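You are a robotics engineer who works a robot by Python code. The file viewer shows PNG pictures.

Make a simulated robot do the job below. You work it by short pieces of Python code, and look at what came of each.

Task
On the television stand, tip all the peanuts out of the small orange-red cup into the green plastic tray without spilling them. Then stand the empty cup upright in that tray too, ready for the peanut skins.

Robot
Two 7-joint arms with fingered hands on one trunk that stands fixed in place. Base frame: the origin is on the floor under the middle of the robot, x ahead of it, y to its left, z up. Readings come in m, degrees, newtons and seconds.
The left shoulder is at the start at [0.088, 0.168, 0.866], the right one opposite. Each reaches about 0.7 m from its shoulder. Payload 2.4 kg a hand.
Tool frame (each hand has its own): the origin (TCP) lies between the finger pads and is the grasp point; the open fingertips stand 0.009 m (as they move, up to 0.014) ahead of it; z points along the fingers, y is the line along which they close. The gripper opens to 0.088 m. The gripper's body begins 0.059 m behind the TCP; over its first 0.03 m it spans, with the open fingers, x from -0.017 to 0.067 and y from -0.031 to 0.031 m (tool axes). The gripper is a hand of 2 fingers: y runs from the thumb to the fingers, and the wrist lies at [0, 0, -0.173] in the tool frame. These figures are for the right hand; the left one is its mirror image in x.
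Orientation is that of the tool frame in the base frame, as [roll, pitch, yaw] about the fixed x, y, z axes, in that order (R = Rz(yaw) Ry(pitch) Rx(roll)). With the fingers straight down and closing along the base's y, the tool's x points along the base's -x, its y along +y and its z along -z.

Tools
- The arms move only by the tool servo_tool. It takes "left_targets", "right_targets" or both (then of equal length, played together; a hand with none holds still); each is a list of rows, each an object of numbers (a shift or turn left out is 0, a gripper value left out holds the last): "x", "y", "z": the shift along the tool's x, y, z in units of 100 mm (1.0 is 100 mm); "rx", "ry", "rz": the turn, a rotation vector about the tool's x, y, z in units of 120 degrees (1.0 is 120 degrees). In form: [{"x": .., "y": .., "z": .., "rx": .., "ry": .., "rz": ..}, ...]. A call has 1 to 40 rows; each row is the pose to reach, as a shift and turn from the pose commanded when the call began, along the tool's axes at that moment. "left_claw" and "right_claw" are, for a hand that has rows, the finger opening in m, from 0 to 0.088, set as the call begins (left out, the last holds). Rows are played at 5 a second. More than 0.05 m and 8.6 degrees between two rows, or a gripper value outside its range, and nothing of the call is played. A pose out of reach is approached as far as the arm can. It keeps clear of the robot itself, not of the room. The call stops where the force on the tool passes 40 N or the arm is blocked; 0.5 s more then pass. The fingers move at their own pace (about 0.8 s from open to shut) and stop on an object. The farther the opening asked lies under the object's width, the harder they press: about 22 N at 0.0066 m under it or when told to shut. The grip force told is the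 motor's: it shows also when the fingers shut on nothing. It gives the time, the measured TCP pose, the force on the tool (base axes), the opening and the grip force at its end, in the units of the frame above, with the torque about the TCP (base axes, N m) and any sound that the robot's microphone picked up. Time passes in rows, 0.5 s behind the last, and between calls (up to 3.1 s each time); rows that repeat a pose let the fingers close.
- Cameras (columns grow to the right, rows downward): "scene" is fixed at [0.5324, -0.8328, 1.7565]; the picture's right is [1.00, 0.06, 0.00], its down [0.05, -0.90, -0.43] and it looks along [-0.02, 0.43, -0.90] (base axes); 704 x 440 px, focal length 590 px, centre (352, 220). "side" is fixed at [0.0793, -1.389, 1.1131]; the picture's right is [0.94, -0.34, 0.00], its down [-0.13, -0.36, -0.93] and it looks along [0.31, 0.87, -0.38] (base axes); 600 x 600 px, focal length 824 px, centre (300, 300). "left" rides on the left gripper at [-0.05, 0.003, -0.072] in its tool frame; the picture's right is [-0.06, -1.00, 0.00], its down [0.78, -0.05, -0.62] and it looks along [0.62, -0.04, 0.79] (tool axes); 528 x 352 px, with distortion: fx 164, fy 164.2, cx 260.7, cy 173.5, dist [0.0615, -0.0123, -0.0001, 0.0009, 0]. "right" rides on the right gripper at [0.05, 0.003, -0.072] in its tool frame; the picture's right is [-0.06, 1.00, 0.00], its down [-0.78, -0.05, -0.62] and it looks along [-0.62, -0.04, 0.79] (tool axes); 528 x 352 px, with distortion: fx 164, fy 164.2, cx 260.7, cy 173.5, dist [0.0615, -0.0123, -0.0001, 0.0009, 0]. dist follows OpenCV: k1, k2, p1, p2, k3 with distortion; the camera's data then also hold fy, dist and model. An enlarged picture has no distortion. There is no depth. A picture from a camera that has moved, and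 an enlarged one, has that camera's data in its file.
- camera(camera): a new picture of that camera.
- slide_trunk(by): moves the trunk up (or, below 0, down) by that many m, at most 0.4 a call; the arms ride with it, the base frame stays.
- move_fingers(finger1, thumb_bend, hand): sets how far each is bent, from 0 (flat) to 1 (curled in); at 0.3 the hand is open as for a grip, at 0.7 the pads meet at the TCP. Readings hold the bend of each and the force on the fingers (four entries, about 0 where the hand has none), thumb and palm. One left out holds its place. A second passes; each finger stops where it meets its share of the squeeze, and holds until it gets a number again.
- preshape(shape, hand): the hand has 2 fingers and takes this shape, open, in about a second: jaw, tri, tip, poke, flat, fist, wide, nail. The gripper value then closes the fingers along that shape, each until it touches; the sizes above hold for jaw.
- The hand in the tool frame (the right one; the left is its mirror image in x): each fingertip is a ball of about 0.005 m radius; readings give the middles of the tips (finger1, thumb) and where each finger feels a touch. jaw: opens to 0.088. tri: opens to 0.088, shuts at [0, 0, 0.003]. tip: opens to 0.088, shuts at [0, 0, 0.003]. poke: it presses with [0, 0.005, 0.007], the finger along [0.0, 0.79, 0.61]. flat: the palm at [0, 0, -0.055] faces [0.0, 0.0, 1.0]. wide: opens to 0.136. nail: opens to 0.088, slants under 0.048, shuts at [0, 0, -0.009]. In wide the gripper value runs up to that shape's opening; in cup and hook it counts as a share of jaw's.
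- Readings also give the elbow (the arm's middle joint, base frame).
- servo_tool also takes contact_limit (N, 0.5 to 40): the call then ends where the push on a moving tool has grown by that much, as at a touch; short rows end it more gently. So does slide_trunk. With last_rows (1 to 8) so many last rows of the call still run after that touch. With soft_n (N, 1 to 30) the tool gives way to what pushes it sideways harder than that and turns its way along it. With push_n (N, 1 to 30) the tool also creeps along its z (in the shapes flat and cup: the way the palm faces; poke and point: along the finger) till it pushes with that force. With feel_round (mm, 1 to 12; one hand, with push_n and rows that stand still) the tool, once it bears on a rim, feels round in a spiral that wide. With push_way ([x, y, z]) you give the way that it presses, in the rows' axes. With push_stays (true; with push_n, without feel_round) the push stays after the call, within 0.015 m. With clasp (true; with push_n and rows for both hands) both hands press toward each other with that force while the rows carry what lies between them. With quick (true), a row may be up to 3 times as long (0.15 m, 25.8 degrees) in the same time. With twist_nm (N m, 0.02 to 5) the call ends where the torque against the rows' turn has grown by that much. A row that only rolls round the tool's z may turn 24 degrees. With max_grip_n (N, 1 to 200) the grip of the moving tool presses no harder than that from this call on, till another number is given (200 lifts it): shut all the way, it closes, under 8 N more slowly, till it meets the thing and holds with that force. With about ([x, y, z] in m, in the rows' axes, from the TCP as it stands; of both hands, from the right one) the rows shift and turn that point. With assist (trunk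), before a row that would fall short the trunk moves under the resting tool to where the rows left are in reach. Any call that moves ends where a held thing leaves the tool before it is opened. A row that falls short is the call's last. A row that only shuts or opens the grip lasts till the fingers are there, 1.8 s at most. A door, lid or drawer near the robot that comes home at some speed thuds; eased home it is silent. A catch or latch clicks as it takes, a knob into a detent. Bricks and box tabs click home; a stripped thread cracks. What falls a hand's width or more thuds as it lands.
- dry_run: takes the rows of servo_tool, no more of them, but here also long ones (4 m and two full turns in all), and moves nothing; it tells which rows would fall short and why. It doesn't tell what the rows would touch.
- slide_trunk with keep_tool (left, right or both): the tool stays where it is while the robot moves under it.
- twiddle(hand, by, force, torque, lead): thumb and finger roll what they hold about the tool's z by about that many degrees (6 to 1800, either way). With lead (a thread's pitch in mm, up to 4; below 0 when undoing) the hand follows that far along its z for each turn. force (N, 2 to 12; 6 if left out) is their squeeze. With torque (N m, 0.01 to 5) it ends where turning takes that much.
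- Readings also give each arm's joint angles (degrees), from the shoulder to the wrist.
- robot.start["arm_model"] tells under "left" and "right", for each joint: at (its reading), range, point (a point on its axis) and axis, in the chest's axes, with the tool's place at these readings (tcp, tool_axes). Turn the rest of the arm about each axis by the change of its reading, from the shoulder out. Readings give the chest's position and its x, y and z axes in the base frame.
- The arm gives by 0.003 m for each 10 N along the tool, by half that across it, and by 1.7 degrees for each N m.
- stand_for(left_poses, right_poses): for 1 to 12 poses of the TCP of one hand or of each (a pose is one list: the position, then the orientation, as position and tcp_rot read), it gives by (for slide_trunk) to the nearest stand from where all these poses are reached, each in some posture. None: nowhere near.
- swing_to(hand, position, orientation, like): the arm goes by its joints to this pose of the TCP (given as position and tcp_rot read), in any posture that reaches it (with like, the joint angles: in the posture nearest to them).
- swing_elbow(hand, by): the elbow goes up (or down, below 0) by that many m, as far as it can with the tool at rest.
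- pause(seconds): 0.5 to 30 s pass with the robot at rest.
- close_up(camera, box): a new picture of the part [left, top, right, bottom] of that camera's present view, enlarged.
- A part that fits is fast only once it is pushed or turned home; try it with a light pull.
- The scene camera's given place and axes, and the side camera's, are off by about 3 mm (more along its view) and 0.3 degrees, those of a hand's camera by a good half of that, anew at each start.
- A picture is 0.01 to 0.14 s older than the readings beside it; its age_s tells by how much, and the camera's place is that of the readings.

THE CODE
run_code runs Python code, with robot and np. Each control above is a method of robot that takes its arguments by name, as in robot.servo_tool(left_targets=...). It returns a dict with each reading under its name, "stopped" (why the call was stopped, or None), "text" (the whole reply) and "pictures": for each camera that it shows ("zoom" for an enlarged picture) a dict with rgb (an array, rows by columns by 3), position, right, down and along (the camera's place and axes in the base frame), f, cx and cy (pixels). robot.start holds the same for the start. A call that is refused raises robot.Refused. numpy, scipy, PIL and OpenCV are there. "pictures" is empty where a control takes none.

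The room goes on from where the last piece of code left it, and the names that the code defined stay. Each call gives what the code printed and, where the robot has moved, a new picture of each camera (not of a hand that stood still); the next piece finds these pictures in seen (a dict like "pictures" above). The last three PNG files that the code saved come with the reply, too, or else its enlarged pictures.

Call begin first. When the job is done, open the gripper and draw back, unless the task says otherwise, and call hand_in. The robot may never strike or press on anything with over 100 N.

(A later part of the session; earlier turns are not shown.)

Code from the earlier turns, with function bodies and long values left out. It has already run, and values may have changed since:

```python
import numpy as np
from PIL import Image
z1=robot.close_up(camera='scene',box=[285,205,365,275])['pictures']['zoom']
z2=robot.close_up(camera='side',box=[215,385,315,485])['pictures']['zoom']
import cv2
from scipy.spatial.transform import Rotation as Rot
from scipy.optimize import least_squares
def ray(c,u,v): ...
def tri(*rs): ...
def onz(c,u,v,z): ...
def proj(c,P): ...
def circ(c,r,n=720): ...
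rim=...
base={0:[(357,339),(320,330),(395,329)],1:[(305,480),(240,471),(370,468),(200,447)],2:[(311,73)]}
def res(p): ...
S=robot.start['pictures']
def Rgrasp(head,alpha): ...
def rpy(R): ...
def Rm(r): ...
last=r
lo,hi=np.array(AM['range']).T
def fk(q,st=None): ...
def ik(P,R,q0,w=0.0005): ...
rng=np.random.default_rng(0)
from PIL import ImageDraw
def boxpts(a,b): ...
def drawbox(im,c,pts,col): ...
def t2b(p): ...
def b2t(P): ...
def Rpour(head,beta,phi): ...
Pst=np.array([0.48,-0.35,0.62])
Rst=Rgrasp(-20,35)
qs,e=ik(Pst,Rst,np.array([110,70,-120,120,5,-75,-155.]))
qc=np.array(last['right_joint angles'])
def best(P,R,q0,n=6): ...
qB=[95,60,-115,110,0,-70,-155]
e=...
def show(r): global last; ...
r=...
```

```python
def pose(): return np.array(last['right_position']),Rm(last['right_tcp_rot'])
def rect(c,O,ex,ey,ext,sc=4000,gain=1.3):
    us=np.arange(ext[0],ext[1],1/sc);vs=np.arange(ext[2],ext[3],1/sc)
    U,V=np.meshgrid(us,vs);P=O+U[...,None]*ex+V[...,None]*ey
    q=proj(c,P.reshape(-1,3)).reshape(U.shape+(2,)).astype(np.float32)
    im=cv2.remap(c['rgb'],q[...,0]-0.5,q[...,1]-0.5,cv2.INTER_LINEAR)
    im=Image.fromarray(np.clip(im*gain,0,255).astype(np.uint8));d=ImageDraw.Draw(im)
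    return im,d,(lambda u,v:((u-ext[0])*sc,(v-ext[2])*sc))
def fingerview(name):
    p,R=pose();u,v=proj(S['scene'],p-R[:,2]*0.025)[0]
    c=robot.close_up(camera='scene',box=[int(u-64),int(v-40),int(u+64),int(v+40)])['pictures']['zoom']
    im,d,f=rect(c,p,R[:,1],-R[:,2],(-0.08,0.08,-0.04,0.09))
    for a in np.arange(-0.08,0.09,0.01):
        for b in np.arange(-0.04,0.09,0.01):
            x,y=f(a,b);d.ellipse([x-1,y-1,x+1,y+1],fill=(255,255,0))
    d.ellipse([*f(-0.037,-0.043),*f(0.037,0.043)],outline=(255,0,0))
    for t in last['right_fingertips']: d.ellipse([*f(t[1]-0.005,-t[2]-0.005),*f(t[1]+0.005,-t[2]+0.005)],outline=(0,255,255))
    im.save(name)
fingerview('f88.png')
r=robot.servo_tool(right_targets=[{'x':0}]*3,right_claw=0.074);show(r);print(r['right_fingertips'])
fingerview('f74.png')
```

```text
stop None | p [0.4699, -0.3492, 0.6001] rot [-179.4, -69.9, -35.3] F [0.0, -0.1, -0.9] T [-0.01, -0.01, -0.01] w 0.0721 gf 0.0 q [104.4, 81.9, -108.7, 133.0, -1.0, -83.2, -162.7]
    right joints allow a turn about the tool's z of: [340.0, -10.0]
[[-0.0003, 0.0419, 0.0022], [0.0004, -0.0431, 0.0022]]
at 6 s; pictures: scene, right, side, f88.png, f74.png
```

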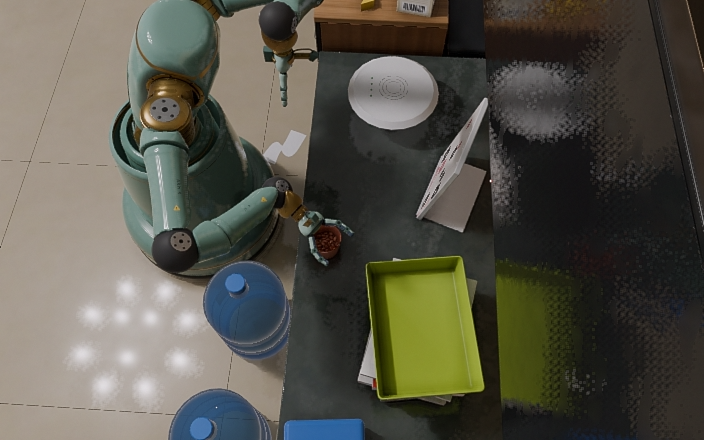

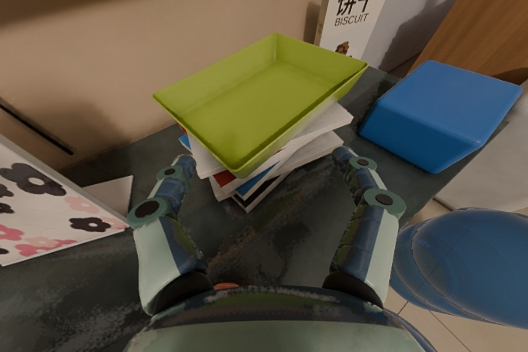

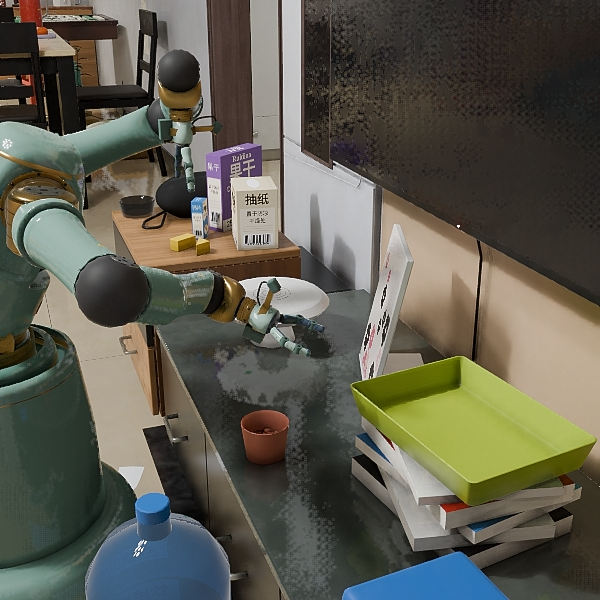

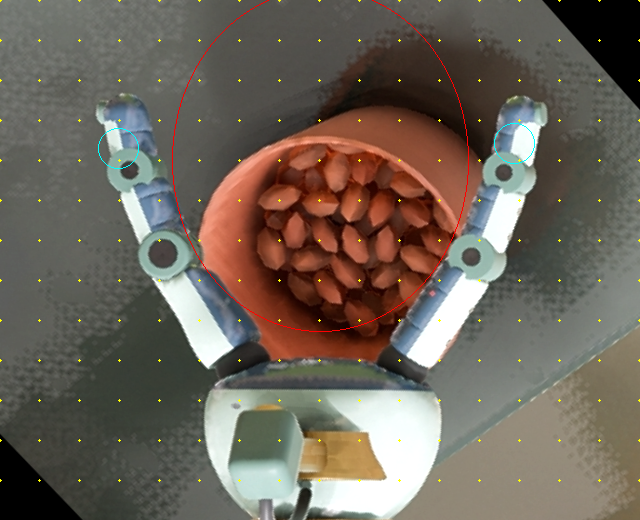

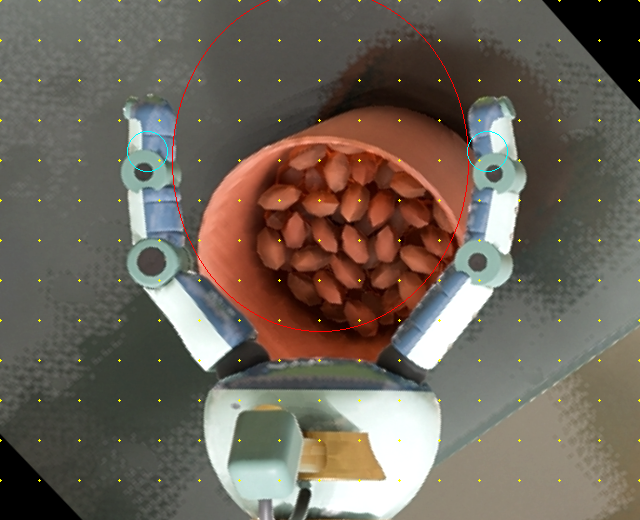

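```python
r=robot.preshape(shape='wide',hand='right');show(r);print(r['right_fingertips'])
r=robot.servo_tool(right_targets=[{'x':0}]*4,right_claw=0.074);show(r);print(r['right_fingertips'])
fingerview('w74.png')
r=robot.servo_tool(right_targets=[{'x':0}]*4,right_claw=0.115);show(r);print(r['right_fingertips'])
fingerview('w115.png')
```

```text
stop None | p [0.4699, -0.3492, 0.6001] rot [-179.4, -69.9, -35.3] F [-1.0, 0.3, 0.5] T [0.03, -0.02, -0.01] w 0.1356 gf 0.1 q [104.4, 81.9, -108.7, 133.0, -1.0, -83.2, -162.7]
[[-0.0002, 0.0731, -0.0128], [-0.0003, -0.0724, -0.0135]]
stop None | p [0.4699, -0.3492, 0.6001] rot [-179.4, -69.9, -35.3] F [0.9, -0.1, -0.5] T [0.03, -0.03, 0.03] w 0.0742 gf 0.1 q [104.4, 81.9, -108.7, 133.0, -1.0, -83.2, -162.7]
    right joints allow a turn about the tool's z of: [340.0, -10.0]
[[-0.0001, 0.0416, 0.0037], [0.0003, -0.0435, 0.0034]]
stop None | p [0.4699, -0.3492, 0.6001] rot [-179.4, -69.9, -35.3] F [0.1, 0.0, -0.6] T [0.0, -0.01, 0.05] w 0.1155 gf 0.0 q [104.4, 81.9, -108.7, 133.0, -1.0, -83.2, -162.7]
    right joints allow a turn about the tool's z of: [340.0, -10.0]
[[-0.0003, 0.062, -0.005], [-0.0004, -0.063, -0.0066]]
at 11 s; pictures: scene, right, side, w74.png, w115.png
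```

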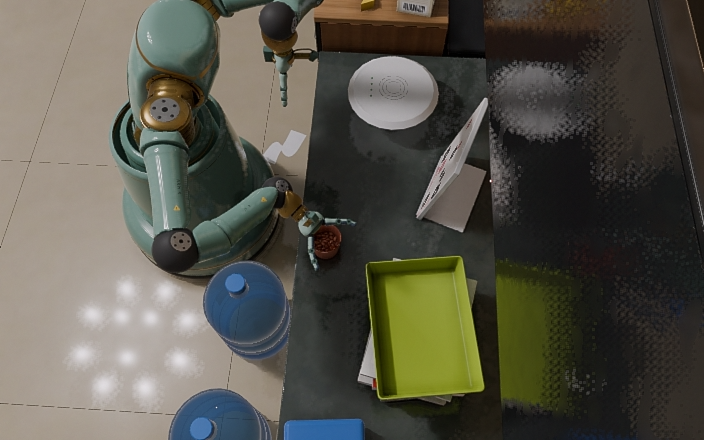

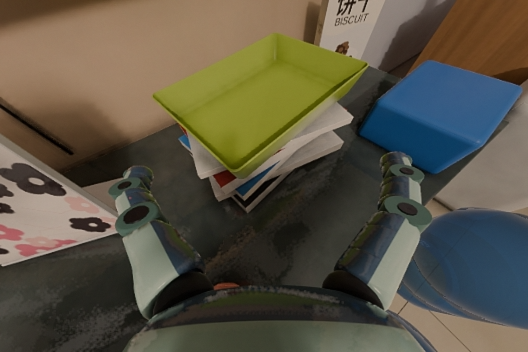

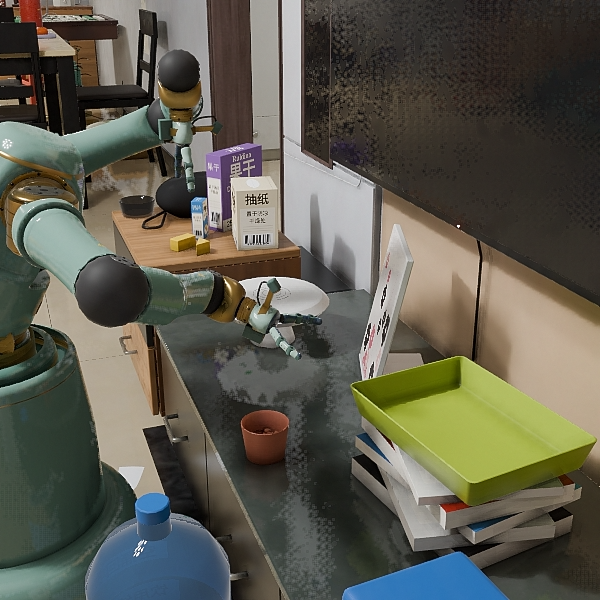

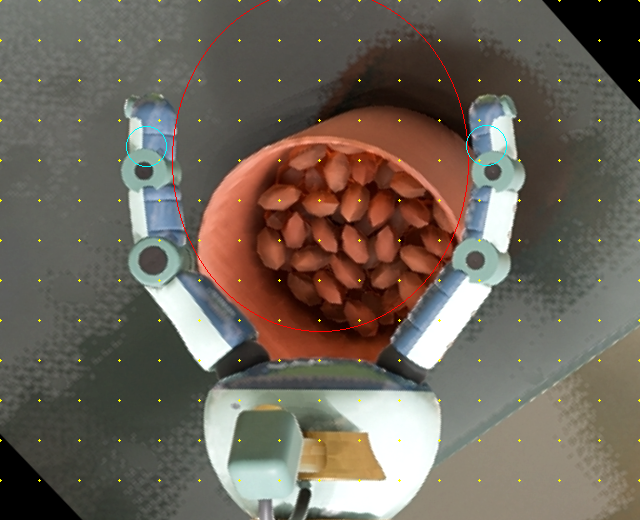

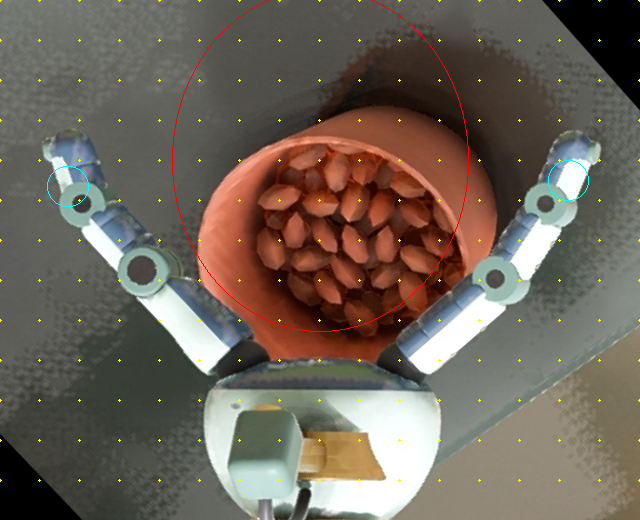

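```python
from scipy.spatial.transform import Slerp
def interp(wps,step=0.02,astep=5,start=None):
    p,R=start or pose();out=[]
    for P,Q in wps:
        P=np.array(P,float);rv=Rot.from_matrix(R.T@Q).as_rotvec()
        n=max(1,int(np.ceil(max(np.linalg.norm(P-p)/step,np.degrees(np.linalg.norm(rv))/astep))))
        for i in range(1,n+1): out.append((p+(P-p)*i/n,R@Rot.from_rotvec(rv*i/n).as_matrix()))
        p,R=P,Q
    return out
def rows(ps):
    p,R=CMD;out=[]
    for P,Q in ps:
        d=R.T@(P-p)*10;rv=np.degrees(Rot.from_matrix(R.T@Q).as_rotvec())/120
        out.append(dict(zip(('x','y','z','rx','ry','rz'),map(float,np.r_[d,rv]))))
    return out
CMD=pose()
def dry(wps,step=0.045,astep=8):
    ps=interp(wps,step,astep,CMD);r=robot.dry_run(right_targets=rows(ps));print(len(ps),r['text']);return r
def go(wps,step=0.02,astep=5,hold=1,**kw):
    global CMD
    ps=interp(wps,step,astep,CMD);ps+=[ps[-1]]*hold
    r=robot.servo_tool(right_targets=rows(ps),**kw);show(r)
    p,R=pose();err=np.linalg.norm(p-ps[-1][0]);ea=np.degrees(Rot.from_matrix(R.T@ps[-1][1]).magnitude())
    print('   err mm %.1f deg %.1f'%(err*1000,ea))
    CMD=pose() if (r['stopped'] or err>0.004 or ea>2) else ps[-1]
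    return r
CUP=np.array([0.429,-0.247,0.339]);RG=Rgrasp(-28,30)
PG=CUP+[0,0,0.042];PRE=PG-0.07*RG[:,2]
dry([((0.41,-0.26,0.49),RG),(PRE,RG),(PG,RG)])
```

```text
9 every row is in reach
right fingertips at the last pose, as now bent (base frame): [[0.396, -0.301, 0.383], [0.455, -0.191, 0.383]]
at 11 s; pictures: scene, side
```

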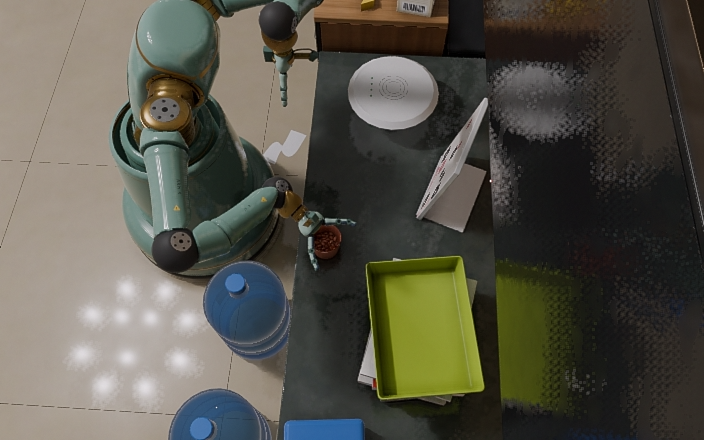

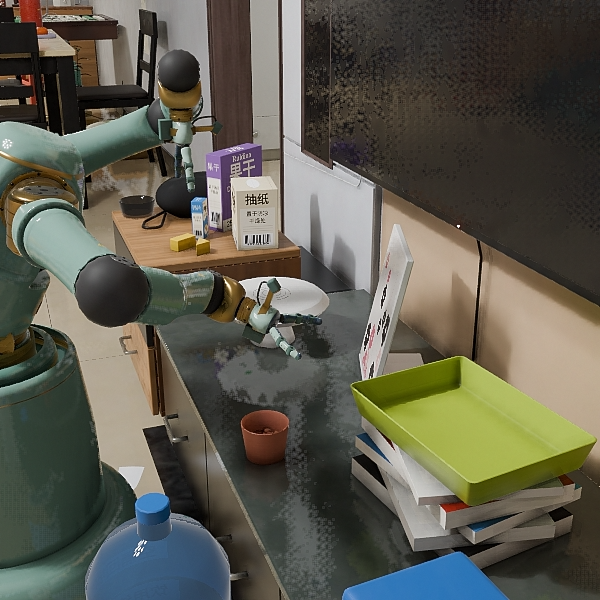

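```python
r=go([((0.41,-0.26,0.49),RG),(PRE,RG)])
print(r['pictures'].keys())
zc=robot.close_up(camera='right',box=[160,90,370,230])['pictures']['zoom']
def overlay(c,name,circles,gain=1.2):
    im=Image.fromarray(np.clip(c['rgb']*gain,0,255).astype(np.uint8));d=ImageDraw.Draw(im)
    for pts in circles:
        for x,y in proj(c,pts): d.ellipse([x-0.8,y-0.8,x+0.8,y+0.8],fill=(0,255,255))
    im.save(name)
overlay(zc,'o.png',[circ(CUP+[0,0,0.066],0.04,60),circ(CUP,0.0325,40)])
```

```text
stop None | p [0.3737, -0.2195, 0.4135] rot [-180.0, -60.0, -28.2] F [0.1, 0.9, 0.6] T [0.0, 0.04, 0.01] w 0.1155 gf 0.0 q [76.7, 49.6, -123.8, 125.3, -16.8, -104.7, -136.6]
    right joints allow a turn about the tool's z of: [360.0, -50.0]
   err mm 3.2 deg 0.2
dict_keys([])
at 14 s; pictures: scene, right, side, o.png
```

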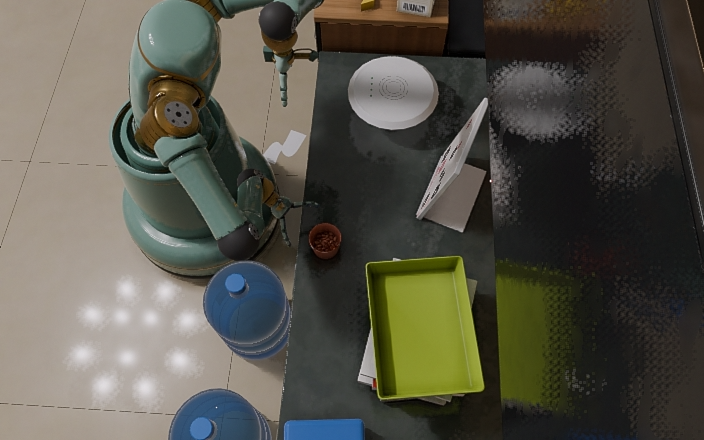

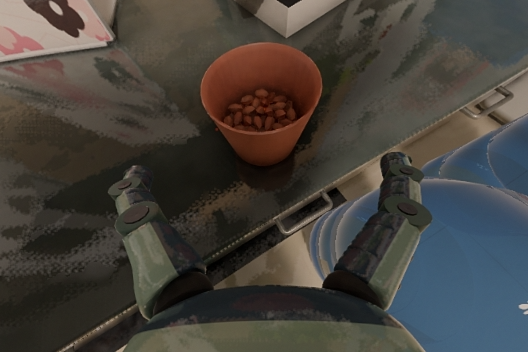

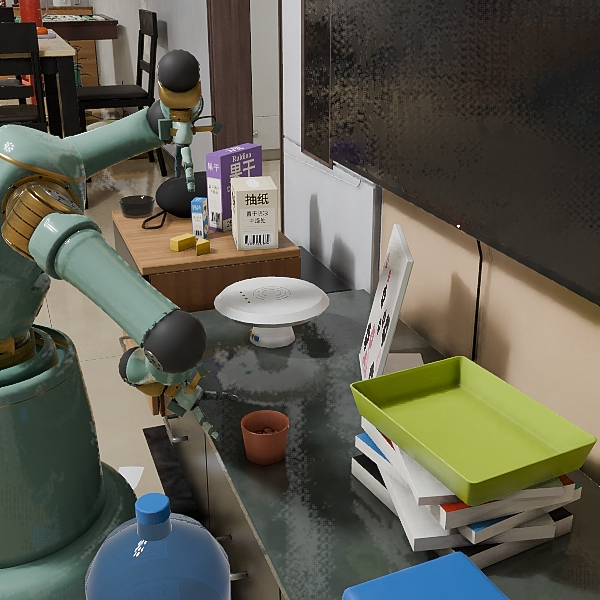

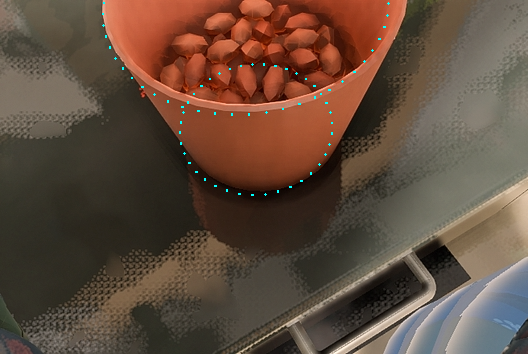

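```python
zc=robot.close_up(camera='right',box=[155,30,365,170])['pictures']['zoom']
def silhouette(c):
    a=c['rgb'].astype(float);m=((a[...,0]>1.55*a[...,1])&(a[...,0]>55)).astype(np.uint8)
    m=cv2.morphologyEx(m,cv2.MORPH_OPEN,np.ones((5,5),np.uint8))
    cs,_=cv2.findContours(m,cv2.RETR_EXTERNAL,cv2.CHAIN_APPROX_NONE);return max(cs,key=cv2.contourArea)[:,0].astype(float)+0.5
def hullres(c,pts,P):
    h=cv2.convexHull(proj(c,P).astype(np.float32))
    return np.array([cv2.pointPolygonTest(h,(float(x),float(y)),True) for x,y in pts])
sil=silhouette(zc)[::8];sil2=silhouette(z2)[::10]
def cupP(p): return np.r_[circ([p[0],p[1],p[2]+p[3]],p[4],90),circ(p[:3],p[5],90)]
def f(p):
    P=cupP(p);return np.r_[hullres(zc,sil,P),hullres(z2,sil2+p[6:8]*1000,P)*0.7,p[6:8]*1000/6]
s=least_squares(f,np.r_[CUP,0.066,0.04,0.0325,0.001,0.001],diff_step=2e-3,x_scale=0.003,loss='soft_l1');print(s.x,np.abs(s.fun).mean())
overlay(zc,'o.png',[cupP(s.x)])
```

```text
[ 0.4    -0.2352  0.3614  0.0725  0.0284  0.0181 -0.1234 -0.0769] 15.252928000082463
at 14 s; pictures: o.png
```

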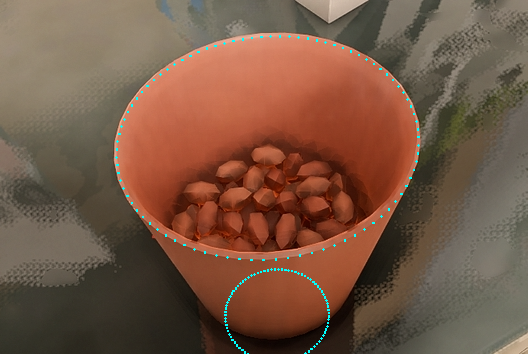

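```python
rimz=[(114,158),(420,132),(272,32),(278,259),(170,62),(370,57),(160,229),(375,219)]
basez=[(272,340),(225,327),(315,328)]
def cd(c,pts,P):
    h=cv2.convexHull(proj(c,P).astype(np.float32))
    return [cv2.pointPolygonTest(h,(float(x),float(y)),True) for x,y in pts]
def f(p):
    A=circ([p[0],p[1],p[2]],p[3],180);B=circ([p[0],p[1],p[4]],p[5],180)
    out=cd(zc,rimz,A)+cd(zc,basez,B)
    out+=cd(z2,np.array(rim[1])+(p[6:8]-1)*1000,A)+cd(z2,np.array(base[1])+(p[6:8]-1)*1000,B)
    out+=cd(z1,np.array(rim[0])+(p[8:10]-1)*1000,A)+cd(z1,np.array(base[0])+(p[8:10]-1)*1000,B)
    return np.r_[out,(p[6:]-1)*1000/15]
s=least_squares(f,np.r_[0.429,-0.247,0.405,0.04,0.339,0.0325,1,1,1,1],diff_step=5e-4);print(s.x,s.fun)
overlay(zc,'o.png',[circ([s.x[0],s.x[1],s.x[2]],s.x[3],60),circ([s.x[0],s.x[1],s.x[4]],s.x[5],60)])
```

```text
[ 0.4243 -0.2476  0.4119  0.0398  0.3495  0.0319  0.9876  0.9871  0.9803
  0.988 ] [-0.0402 -0.109  -0.257  -2.0067 -0.3649  0.0683  1.4325  0.7215 -0.4955
 -0.5404  0.7832 -0.4282 -1.3192 -0.8725 -0.5178  0.4858  1.2462  0.1718
  1.3038  0.5005  0.3411 -0.7373 -0.4616 -0.175  -0.6839  0.4139 -0.2295
  0.3076  0.6371  0.4858  0.2404 -0.0688  0.0622  0.8359 -0.8245 -0.8621
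 -1.311  -0.7991]
at 14 s; pictures: o.png
```

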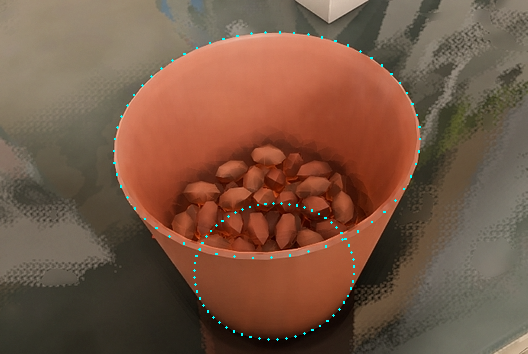

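```python
CUP=np.array([0.425,-0.2476,0.348]);PG=CUP+[0,0,0.040]
r=go([(PG-0.035*RG[:,2],RG)],step=0.012,hold=2)
zd=robot.close_up(camera='right',box=[120,30,405,220])['pictures']['zoom']
overlay(zd,'o.png',[circ([s.x[0],s.x[1],s.x[2]],s.x[3],60),circ([s.x[0],s.x[1],s.x[4]],s.x[5],60)])
```

```text
stop None | p [0.3958, -0.234, 0.4055] rot [-180.0, -60.0, -28.2] F [0.2, 0.4, -0.3] T [0.04, 0.02, -0.05] w 0.1155 gf 0.1 q [78.5, 51.3, -123.0, 120.7, -15.6, -97.8, -136.5]
    right joints allow a turn about the tool's z of: [360.0, -50.0]
   err mm 2.5 deg 0.2
at 15 s; pictures: scene, right, side, o.png
```

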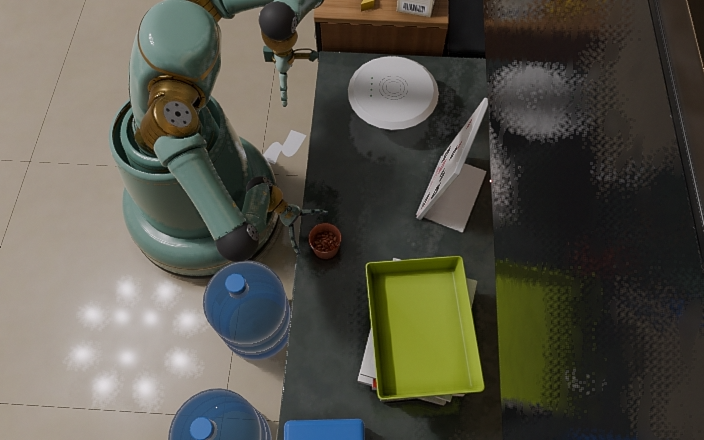

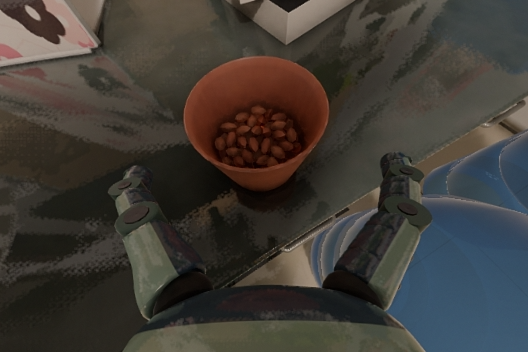

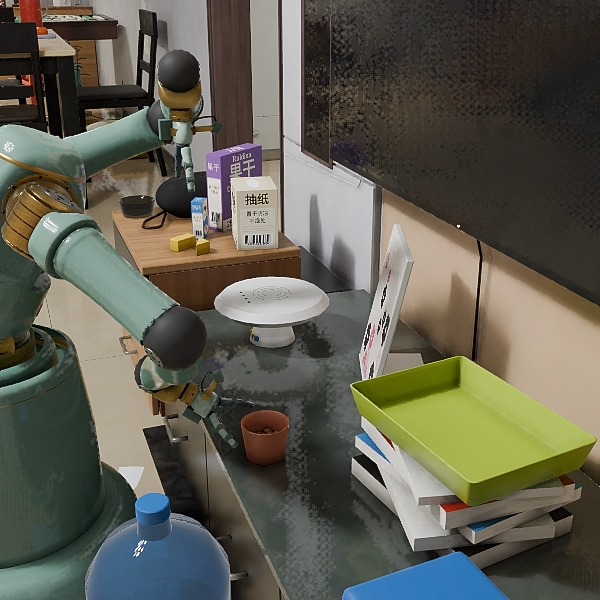

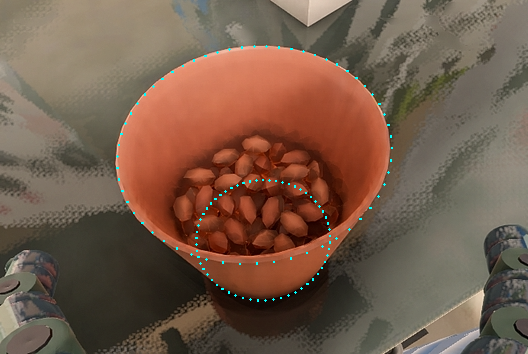

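```python
CUP=np.array([0.4243,-0.2476,0.349]);PG=np.array([0.4243,-0.2476,0.388])
CMD=pose()
r=go([(PG,RG)],step=0.008,hold=2,contact_limit=4)
ze=robot.close_up(camera='right',box=[80,50,440,290])['pictures']['zoom']
overlay(ze,'o.png',[circ([s.x[0],s.x[1],s.x[2]],s.x[3],60)])
zs=robot.close_up(camera='side',box=[180,350,320,490])['pictures']['zoom'];Image.fromarray(zs['rgb']).save('s.png')
```

```text
stop None | p [0.4271, -0.249, 0.3869] rot [-180.0, -60.0, -28.1] F [0.5, 0.2, 0.8] T [-0.01, -0.01, -0.02] w 0.1155 gf 0.0 q [79.3, 50.2, -121.5, 112.1, -13.6, -89.7, -135.9]
    right joints allow a turn about the tool's z of: [360.0, -50.0]
   err mm 3.3 deg 0.1
at 17 s; pictures: scene, right, side, o.png, s.png
```

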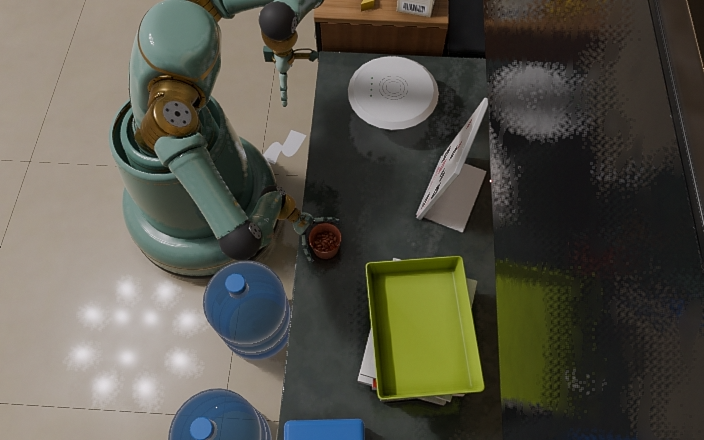

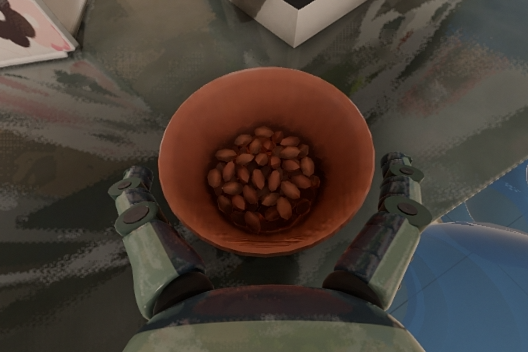

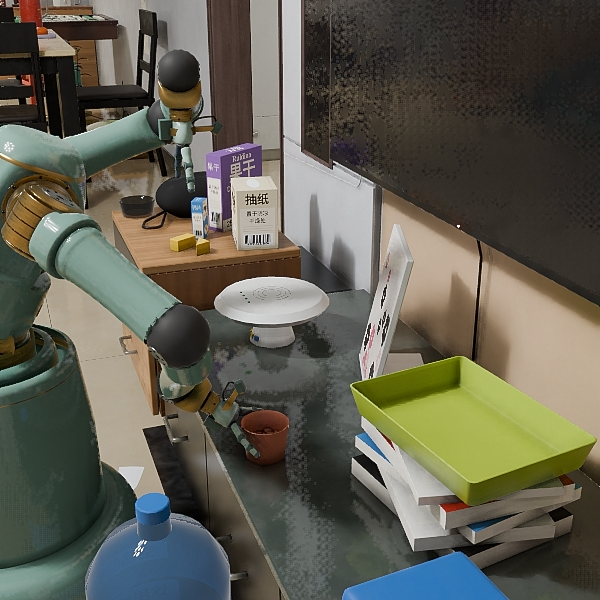

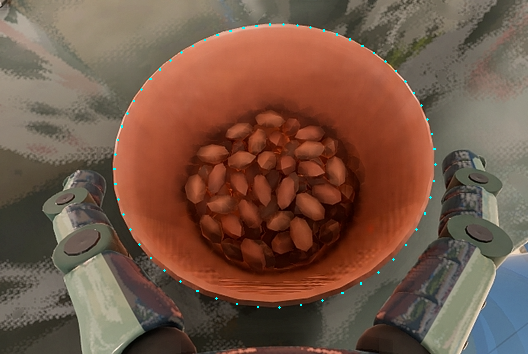

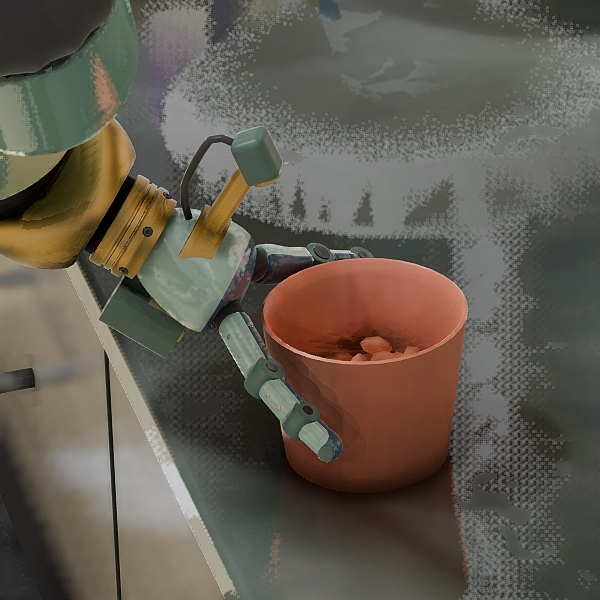

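```python
CMD=pose()
r=go([(np.array([0.4250,-0.2480,0.389]),RG)],step=0.002,hold=2,right_claw=0.092)
r=robot.servo_tool(right_targets=[{'x':0}]*6,right_claw=0.0,max_grip_n=6);show(r);print(r['text'])
zs=robot.close_up(camera='side',box=[180,350,320,490])['pictures']['zoom'];Image.fromarray(zs['rgb']).save('s.png')
fingerview('f.png')
```

```text
stop None | p [0.4253, -0.2473, 0.389] rot [-180.0, -60.0, -28.1] F [-1.0, -0.2, 0.2] T [-0.01, -0.03, 0.02] w 0.0893 gf 0.1 q [79.4, 50.7, -121.6, 113.2, -13.9, -90.3, -136.1]
    right joints allow a turn about the tool's z of: [360.0, -50.0]
   err mm 0.8 deg 0.1
stop None | p [0.4253, -0.2473, 0.3889] rot [-180.0, -60.0, -28.2] F [0.3, -0.3, -0.8] T [-0.01, -0.01, -0.03] w 0.068 gf 5.8 q [79.4, 50.7, -121.6, 113.2, -13.9, -90.3, -136.1]
    right joints allow a turn about the tool's z of: [360.0, -50.0]
time_s: 20.8
left_position: [0.3503, -0.0698, 0.7847]
left_tcp_rot: [179.7, -0.2, 179.9]
left_ft_force: [-0.4, -0.2, 0.7]
left_mean force: [0.07, 0.0, 0.0]
left_torque: [0.0, -0.01, -0.01]
left_grip_width: 0.088
left_grip_force: 0.2
left_shape: jaw
left_bend: [0.3, 0.3]
left_finger forces: [0.0, 0.0, 0.0, 0.1, 0.1, 0.1]
left_fingertips: [[0.0004, 0.0482, 0.0033], [0.0, -0.0497, 0.0023]]
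left_joint angles: [128.5, 2.2, -62.4, 97.0, -69.0, 115.0, 13.3]
left_elbow: [0.3727, 0.1533, 0.8472]
right_position: [0.4253, -0.2473, 0.3889]
right_tcp_rot: [-180.0, -60.0, -28.2]
right_ft_force: [0.3, -0.3, -0.8]
right_mean force: [0.08, 0.02, 0.14]
right_torque: [-0.01, -0.01, -0.03]
right_grip_width: 0.068
right_grip_force: 5.8
right_shape: wide
right_bend: [0.4, 0.39]
right_finger forces: [5.8, 0.0, 0.0, 0.0, 5.9, 0.0]
right_fingertips: [[0.0, 0.0381, 0.0047], [0.0, -0.041, 0.0031]]
right_touch: [[-0.0005, 0.036, 0.002], [0.001, -0.0378, 0.0048]]
right_joint angles: [79.4, 50.7, -121.6, 113.2, -13.9, -90.3, -136.1]
right_elbow: [0.2654, -0.3618, 0.6445]
right joints allow a turn about the tool's z of: [360.0, -50.0]
trunk travel left (down, up): [0.0, 0.85]
chest position: [0.1007, -0.0009, 0.768]
chest axes: [[0.9201, 0.0005, -0.3916], [0.0, 1.0, 0.0013], [0.3916, -0.0012, 0.9201]]
at 21 s; pictures: scene, right, side, s.png, f.png
```

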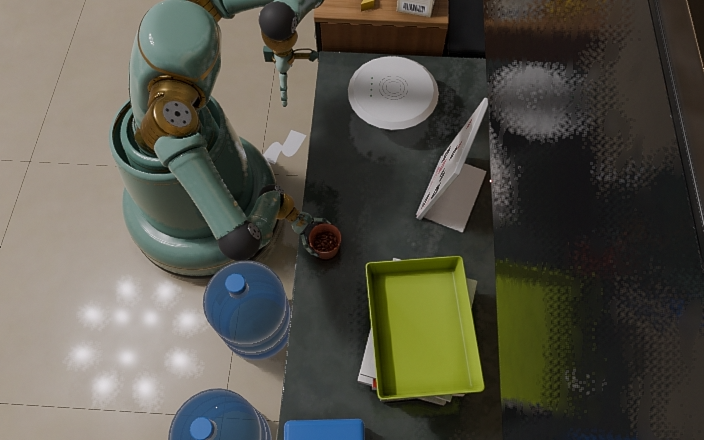

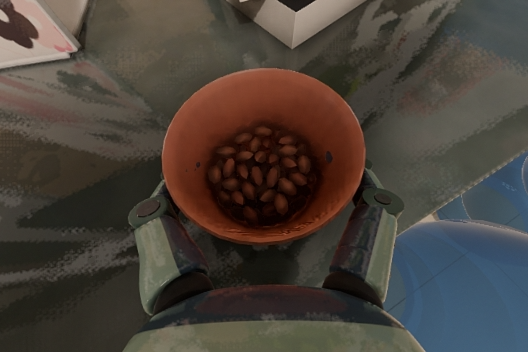

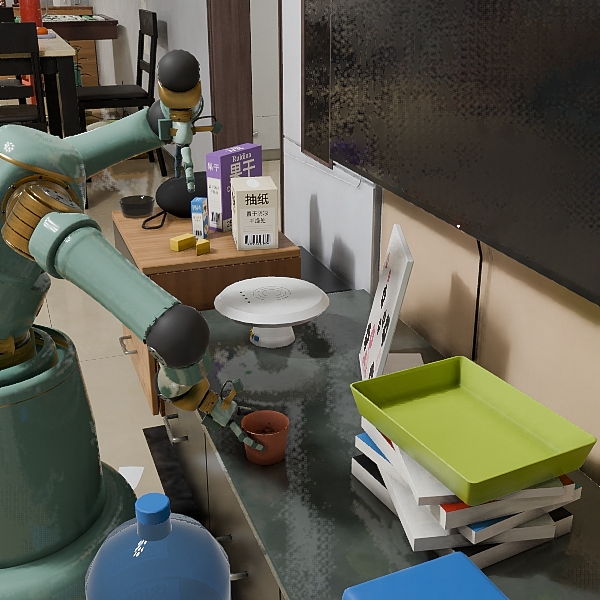

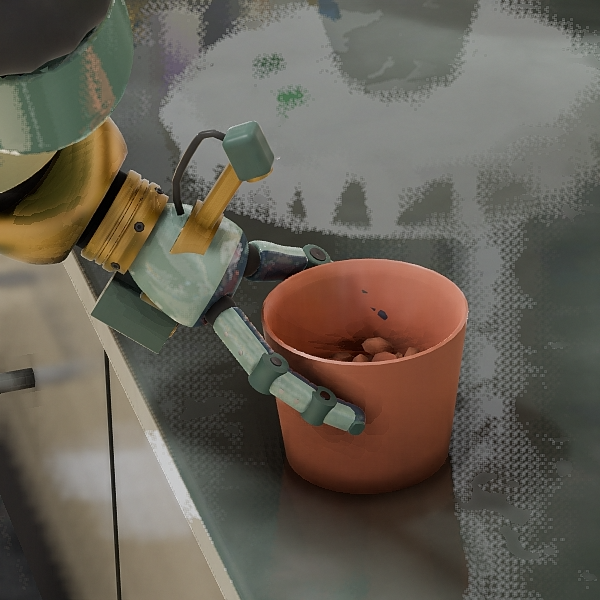

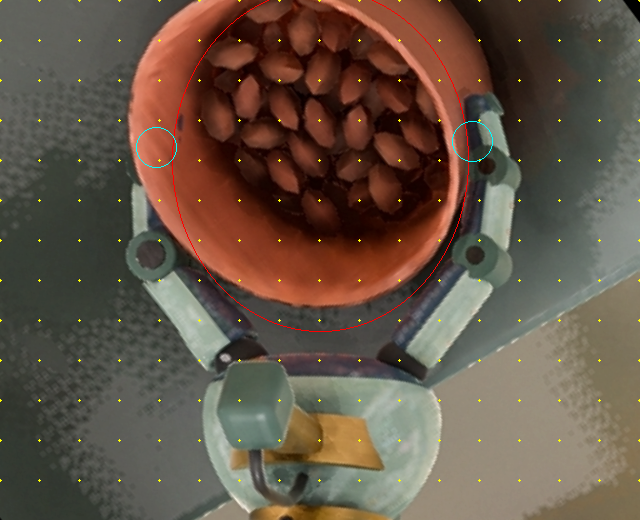

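```python
r=robot.servo_tool(right_targets=[{'x':0}]*4,right_claw=0.0,max_grip_n=10);show(r);print(r['right_finger forces'],r['right_touch'],r['right_fingertips'])
P_GRASP,R_GRASP=pose()
c0=robot.camera(camera='right')['pictures']['right']
CMD=pose()
r=go([(P_GRASP+[0,0,0.04],RG)],step=0.008,hold=2);print(r['right_finger forces'],r['right_touch'],r['right_fingertips'])
r=robot.pause(seconds=1.5);print(r['right_mean force'],r['right_torque'])
zs=robot.close_up(camera='side',box=[180,330,330,480])['pictures']['zoom'];Image.fromarray(zs['rgb']).save('s.png')
```

```text
stop None | p [0.4254, -0.2473, 0.3888] rot [179.8, -59.9, -28.1] F [-0.5, 0.8, -0.7] T [-0.01, 0.01, -0.01] w 0.0669 gf 10.1 q [79.4, 50.7, -121.6, 113.2, -13.9, -90.3, -136.1]
    right joints allow a turn about the tool's z of: [360.0, -50.0]
[10.1, 0.0, 0.0, 0.1, 10.1, 0.0] [[0.0, 0.0364, 0.0018], [0.0006, -0.0372, 0.0029]] [[0.0, 0.0381, 0.0047], [-0.0002, -0.0396, 0.0032]]
stop None | p [0.4231, -0.2464, 0.4302] rot [179.1, -60.1, -27.0] F [0.4, -0.3, -0.6] T [-0.03, 0.04, 0.0] w 0.0644 gf 9.9 q [83.9, 55.7, -120.8, 122.8, -12.5, -93.2, -141.5]
    right joints allow a turn about the tool's z of: [360.0, -50.0]
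   err mm 2.8 deg 0.5
[10.3, 0.1, 0.0, 0.0, 10.4, 0.1] [[0.0003, 0.0345, 0.0031], [0.0004, -0.035, 0.0025]] [[0.0002, 0.0374, 0.0036], [0.0, -0.039, 0.0023]]
[0.12, 0.16, -1.29] [0.0, -0.01, 0.0]
at 25 s; pictures: scene, right, side, s.png
```

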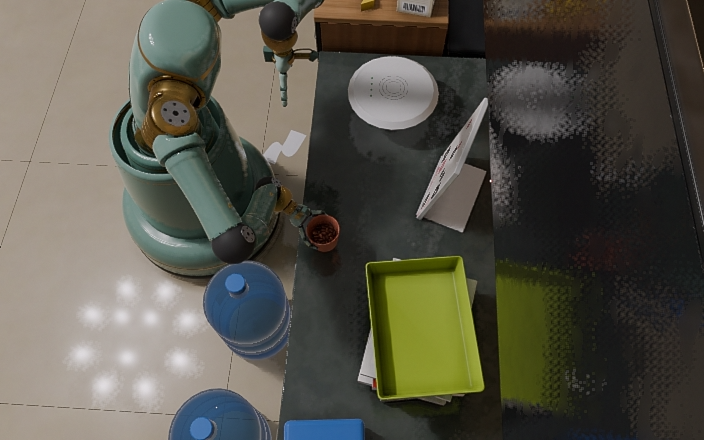

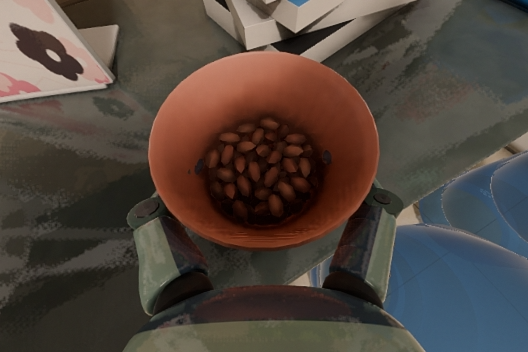

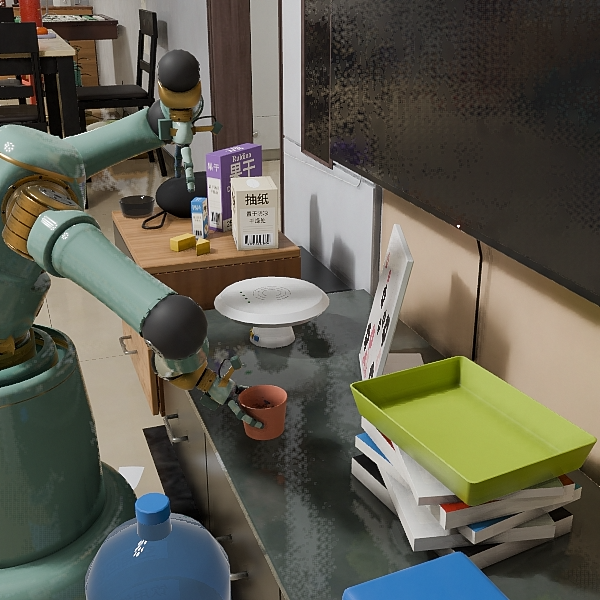

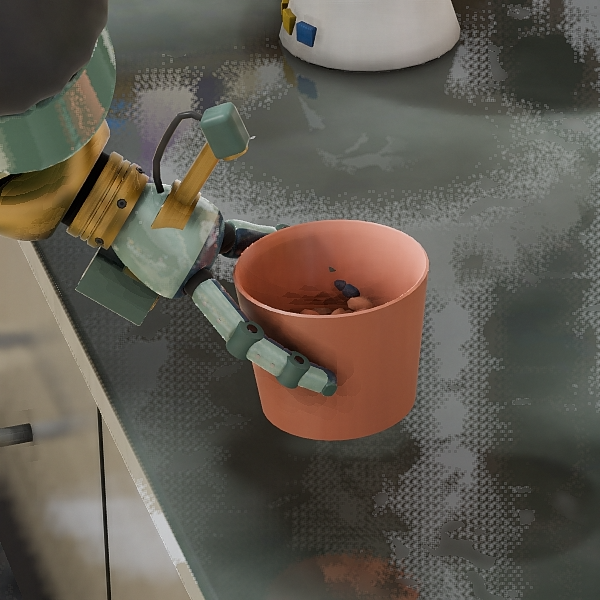

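```python
def rimfit(c,dbg=None):
    a=c['rgb'].astype(float);m=((a[...,0]>1.5*a[...,1])&(a[...,0]>50)).astype(np.uint8)
    m[285:]=0;m[:,:110]=0;m[:,420:]=0
    m=cv2.morphologyEx(m,cv2.MORPH_OPEN,np.ones((5,5),np.uint8))
    cs,_=cv2.findContours(m,cv2.RETR_EXTERNAL,cv2.CHAIN_APPROX_NONE);pts=cv2.convexHull(max(cs,key=cv2.contourArea))[:,0].astype(float)+0.5
    ct=dict(c);ct.update(position=np.array([0.05,0.003,-0.072]))
    Rt=Rm(last['right_tcp_rot'])
    ct.update(CAMT)
    def ring(p):
        Q=Rot.from_rotvec([p[3]-1,p[4]-1,0]).as_matrix()
        return (circ([0,0,0],0.0398,120)@Q.T+(p[:3]-1))@UP.T
    s=least_squares(lambda p:cd(ct,pts,ring(p)),np.array([1,1,1.025,1,1]),diff_step=3e-4,loss='soft_l1')
    return 'rim centre fwd,left,up mm',((s.x[:3]-1)*1000).round(1),'tilt deg',np.degrees(s.x[3:]-1).round(1),'res',np.abs(s.fun).mean().round(2)
c1=robot.camera(camera='right')['pictures']['right']
p,R=pose();CAMT={k:R.T@c1[k] for k in('right','down','along')};CAMT['position']=R.T@(c1['position']-p);print(CAMT)
UP=Rgrasp(0,30).T
print(rimfit(c0));print(rimfit(seen['right']));print(rimfit(c1))
r=robot.pause(seconds=1.5);print(r['right_grip_width'],r['time_s'])
c2=robot.camera(camera='right')['pictures']['right'];print(rimfit(c2))
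```

```text
{'right': array([-0.0612,  0.9981,  0.0009]), 'down': array([-0.7847, -0.0476, -0.6181]), 'along': array([-0.6169, -0.0385,  0.7861]), 'position': array([ 0.0496,  0.0023, -0.0721])}
('rim centre fwd,left,up mm', array([ 0.5, -0.2, 22.1]), 'tilt deg', array([-0.3,  0.9]), 'res', np.float64(0.38))
('rim centre fwd,left,up mm', array([-0.7, -0.7, 29.2]), 'tilt deg', array([ 0.7, -0.5]), 'res', np.float64(0.73))
('rim centre fwd,left,up mm', array([-0.8, -0.6, 29.2]), 'tilt deg', array([ 0.6, -0.3]), 'res', np.float64(0.77))
0.0644 26.4
('rim centre fwd,left,up mm', array([-0.7, -0.7, 29.2]), 'tilt deg', array([ 0.7, -0.4]), 'res', np.float64(0.69))
at 26 s; pictures: scene, side
```

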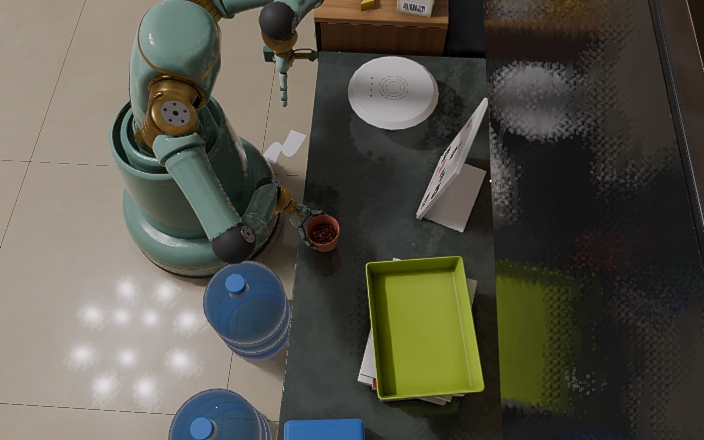

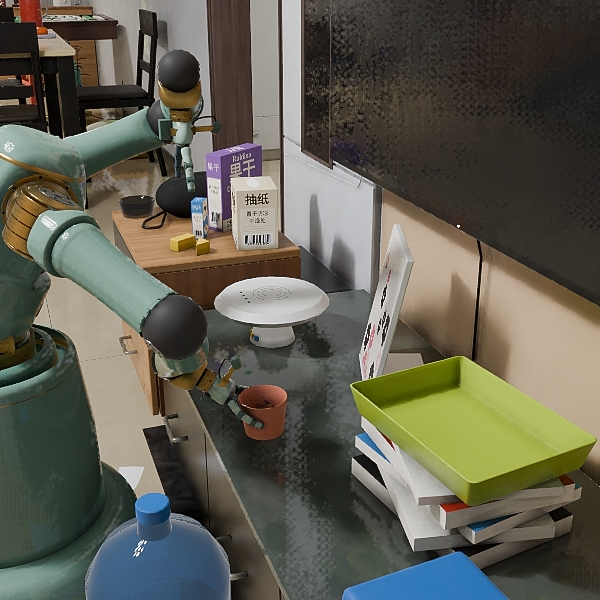

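```python
RC=Rgrasp(-33,30)
wps=[((0.432,-0.265,0.50),RG),((0.46,-0.315,0.585),RC)]
dry(wps+[((0.55,-0.40,0.585),RC),(t2b((0,-0.01,0.115)),Rgrasp(-30,30))])
```

```text
12 every row is in reach
right fingertips at the last pose, as now bent (base frame): [[0.649, -0.525, 0.581], [0.687, -0.459, 0.581]]
at 26 s; pictures: scene, side
```

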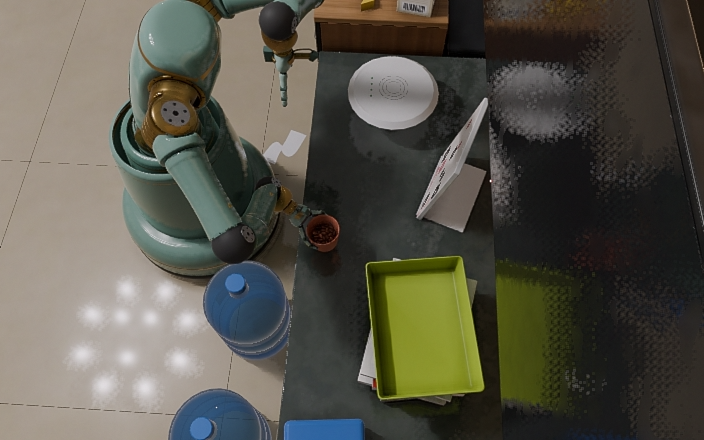

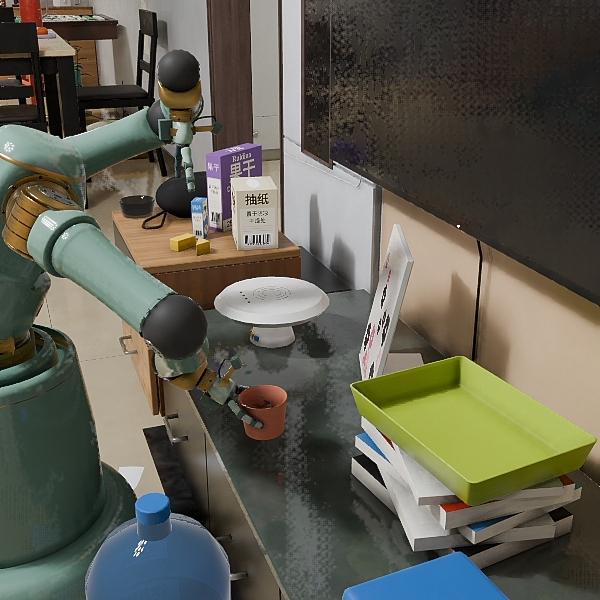

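```python
r=go(wps,step=0.012,hold=2);print(r['right_finger forces'],r['right_touch'])
c3=robot.camera(camera='right')['pictures']['right'];print(rimfit(c3))
ps3=pose()
zs3=robot.close_up(camera='side',box=[220,250,370,400])['pictures']['zoom']
overlay(zs3,'s.png',[circ(ps3[0]+[0,0,0.0292],0.0398,60)])
u,v=proj(S['scene'],ps3[0])[0]
zt3=robot.close_up(camera='scene',box=[int(u-64),int(v-40),int(u+64),int(v+40)])['pictures']['zoom']
overlay(zt3,'t.png',[circ(ps3[0]+[0,0,0.0292],0.0398,60)])
```

```text
stop None | p [0.4591, -0.3134, 0.5842] rot [179.8, -59.9, -32.1] F [0.1, -0.8, -1.5] T [0.01, -0.01, -0.01] w 0.0643 gf 10.5 q [106.3, 79.4, -107.0, 137.7, 11.1, -85.6, -165.8]
    right joints allow a turn about the tool's z of: [340.0, -10.0]
   err mm 2.0 deg 0.7
[10.3, 0.1, 0.0, 0.0, 10.2, 0.0] [[0.0002, 0.0354, 0.0031], [-0.0004, -0.0349, 0.0025]]
('rim centre fwd,left,up mm', array([-0.7, -0.8, 29. ]), 'tilt deg', array([ 1. , -1.2]), 'res', np.float64(0.6))
at 30 s; pictures: scene, right, side, s.png, t.png
```

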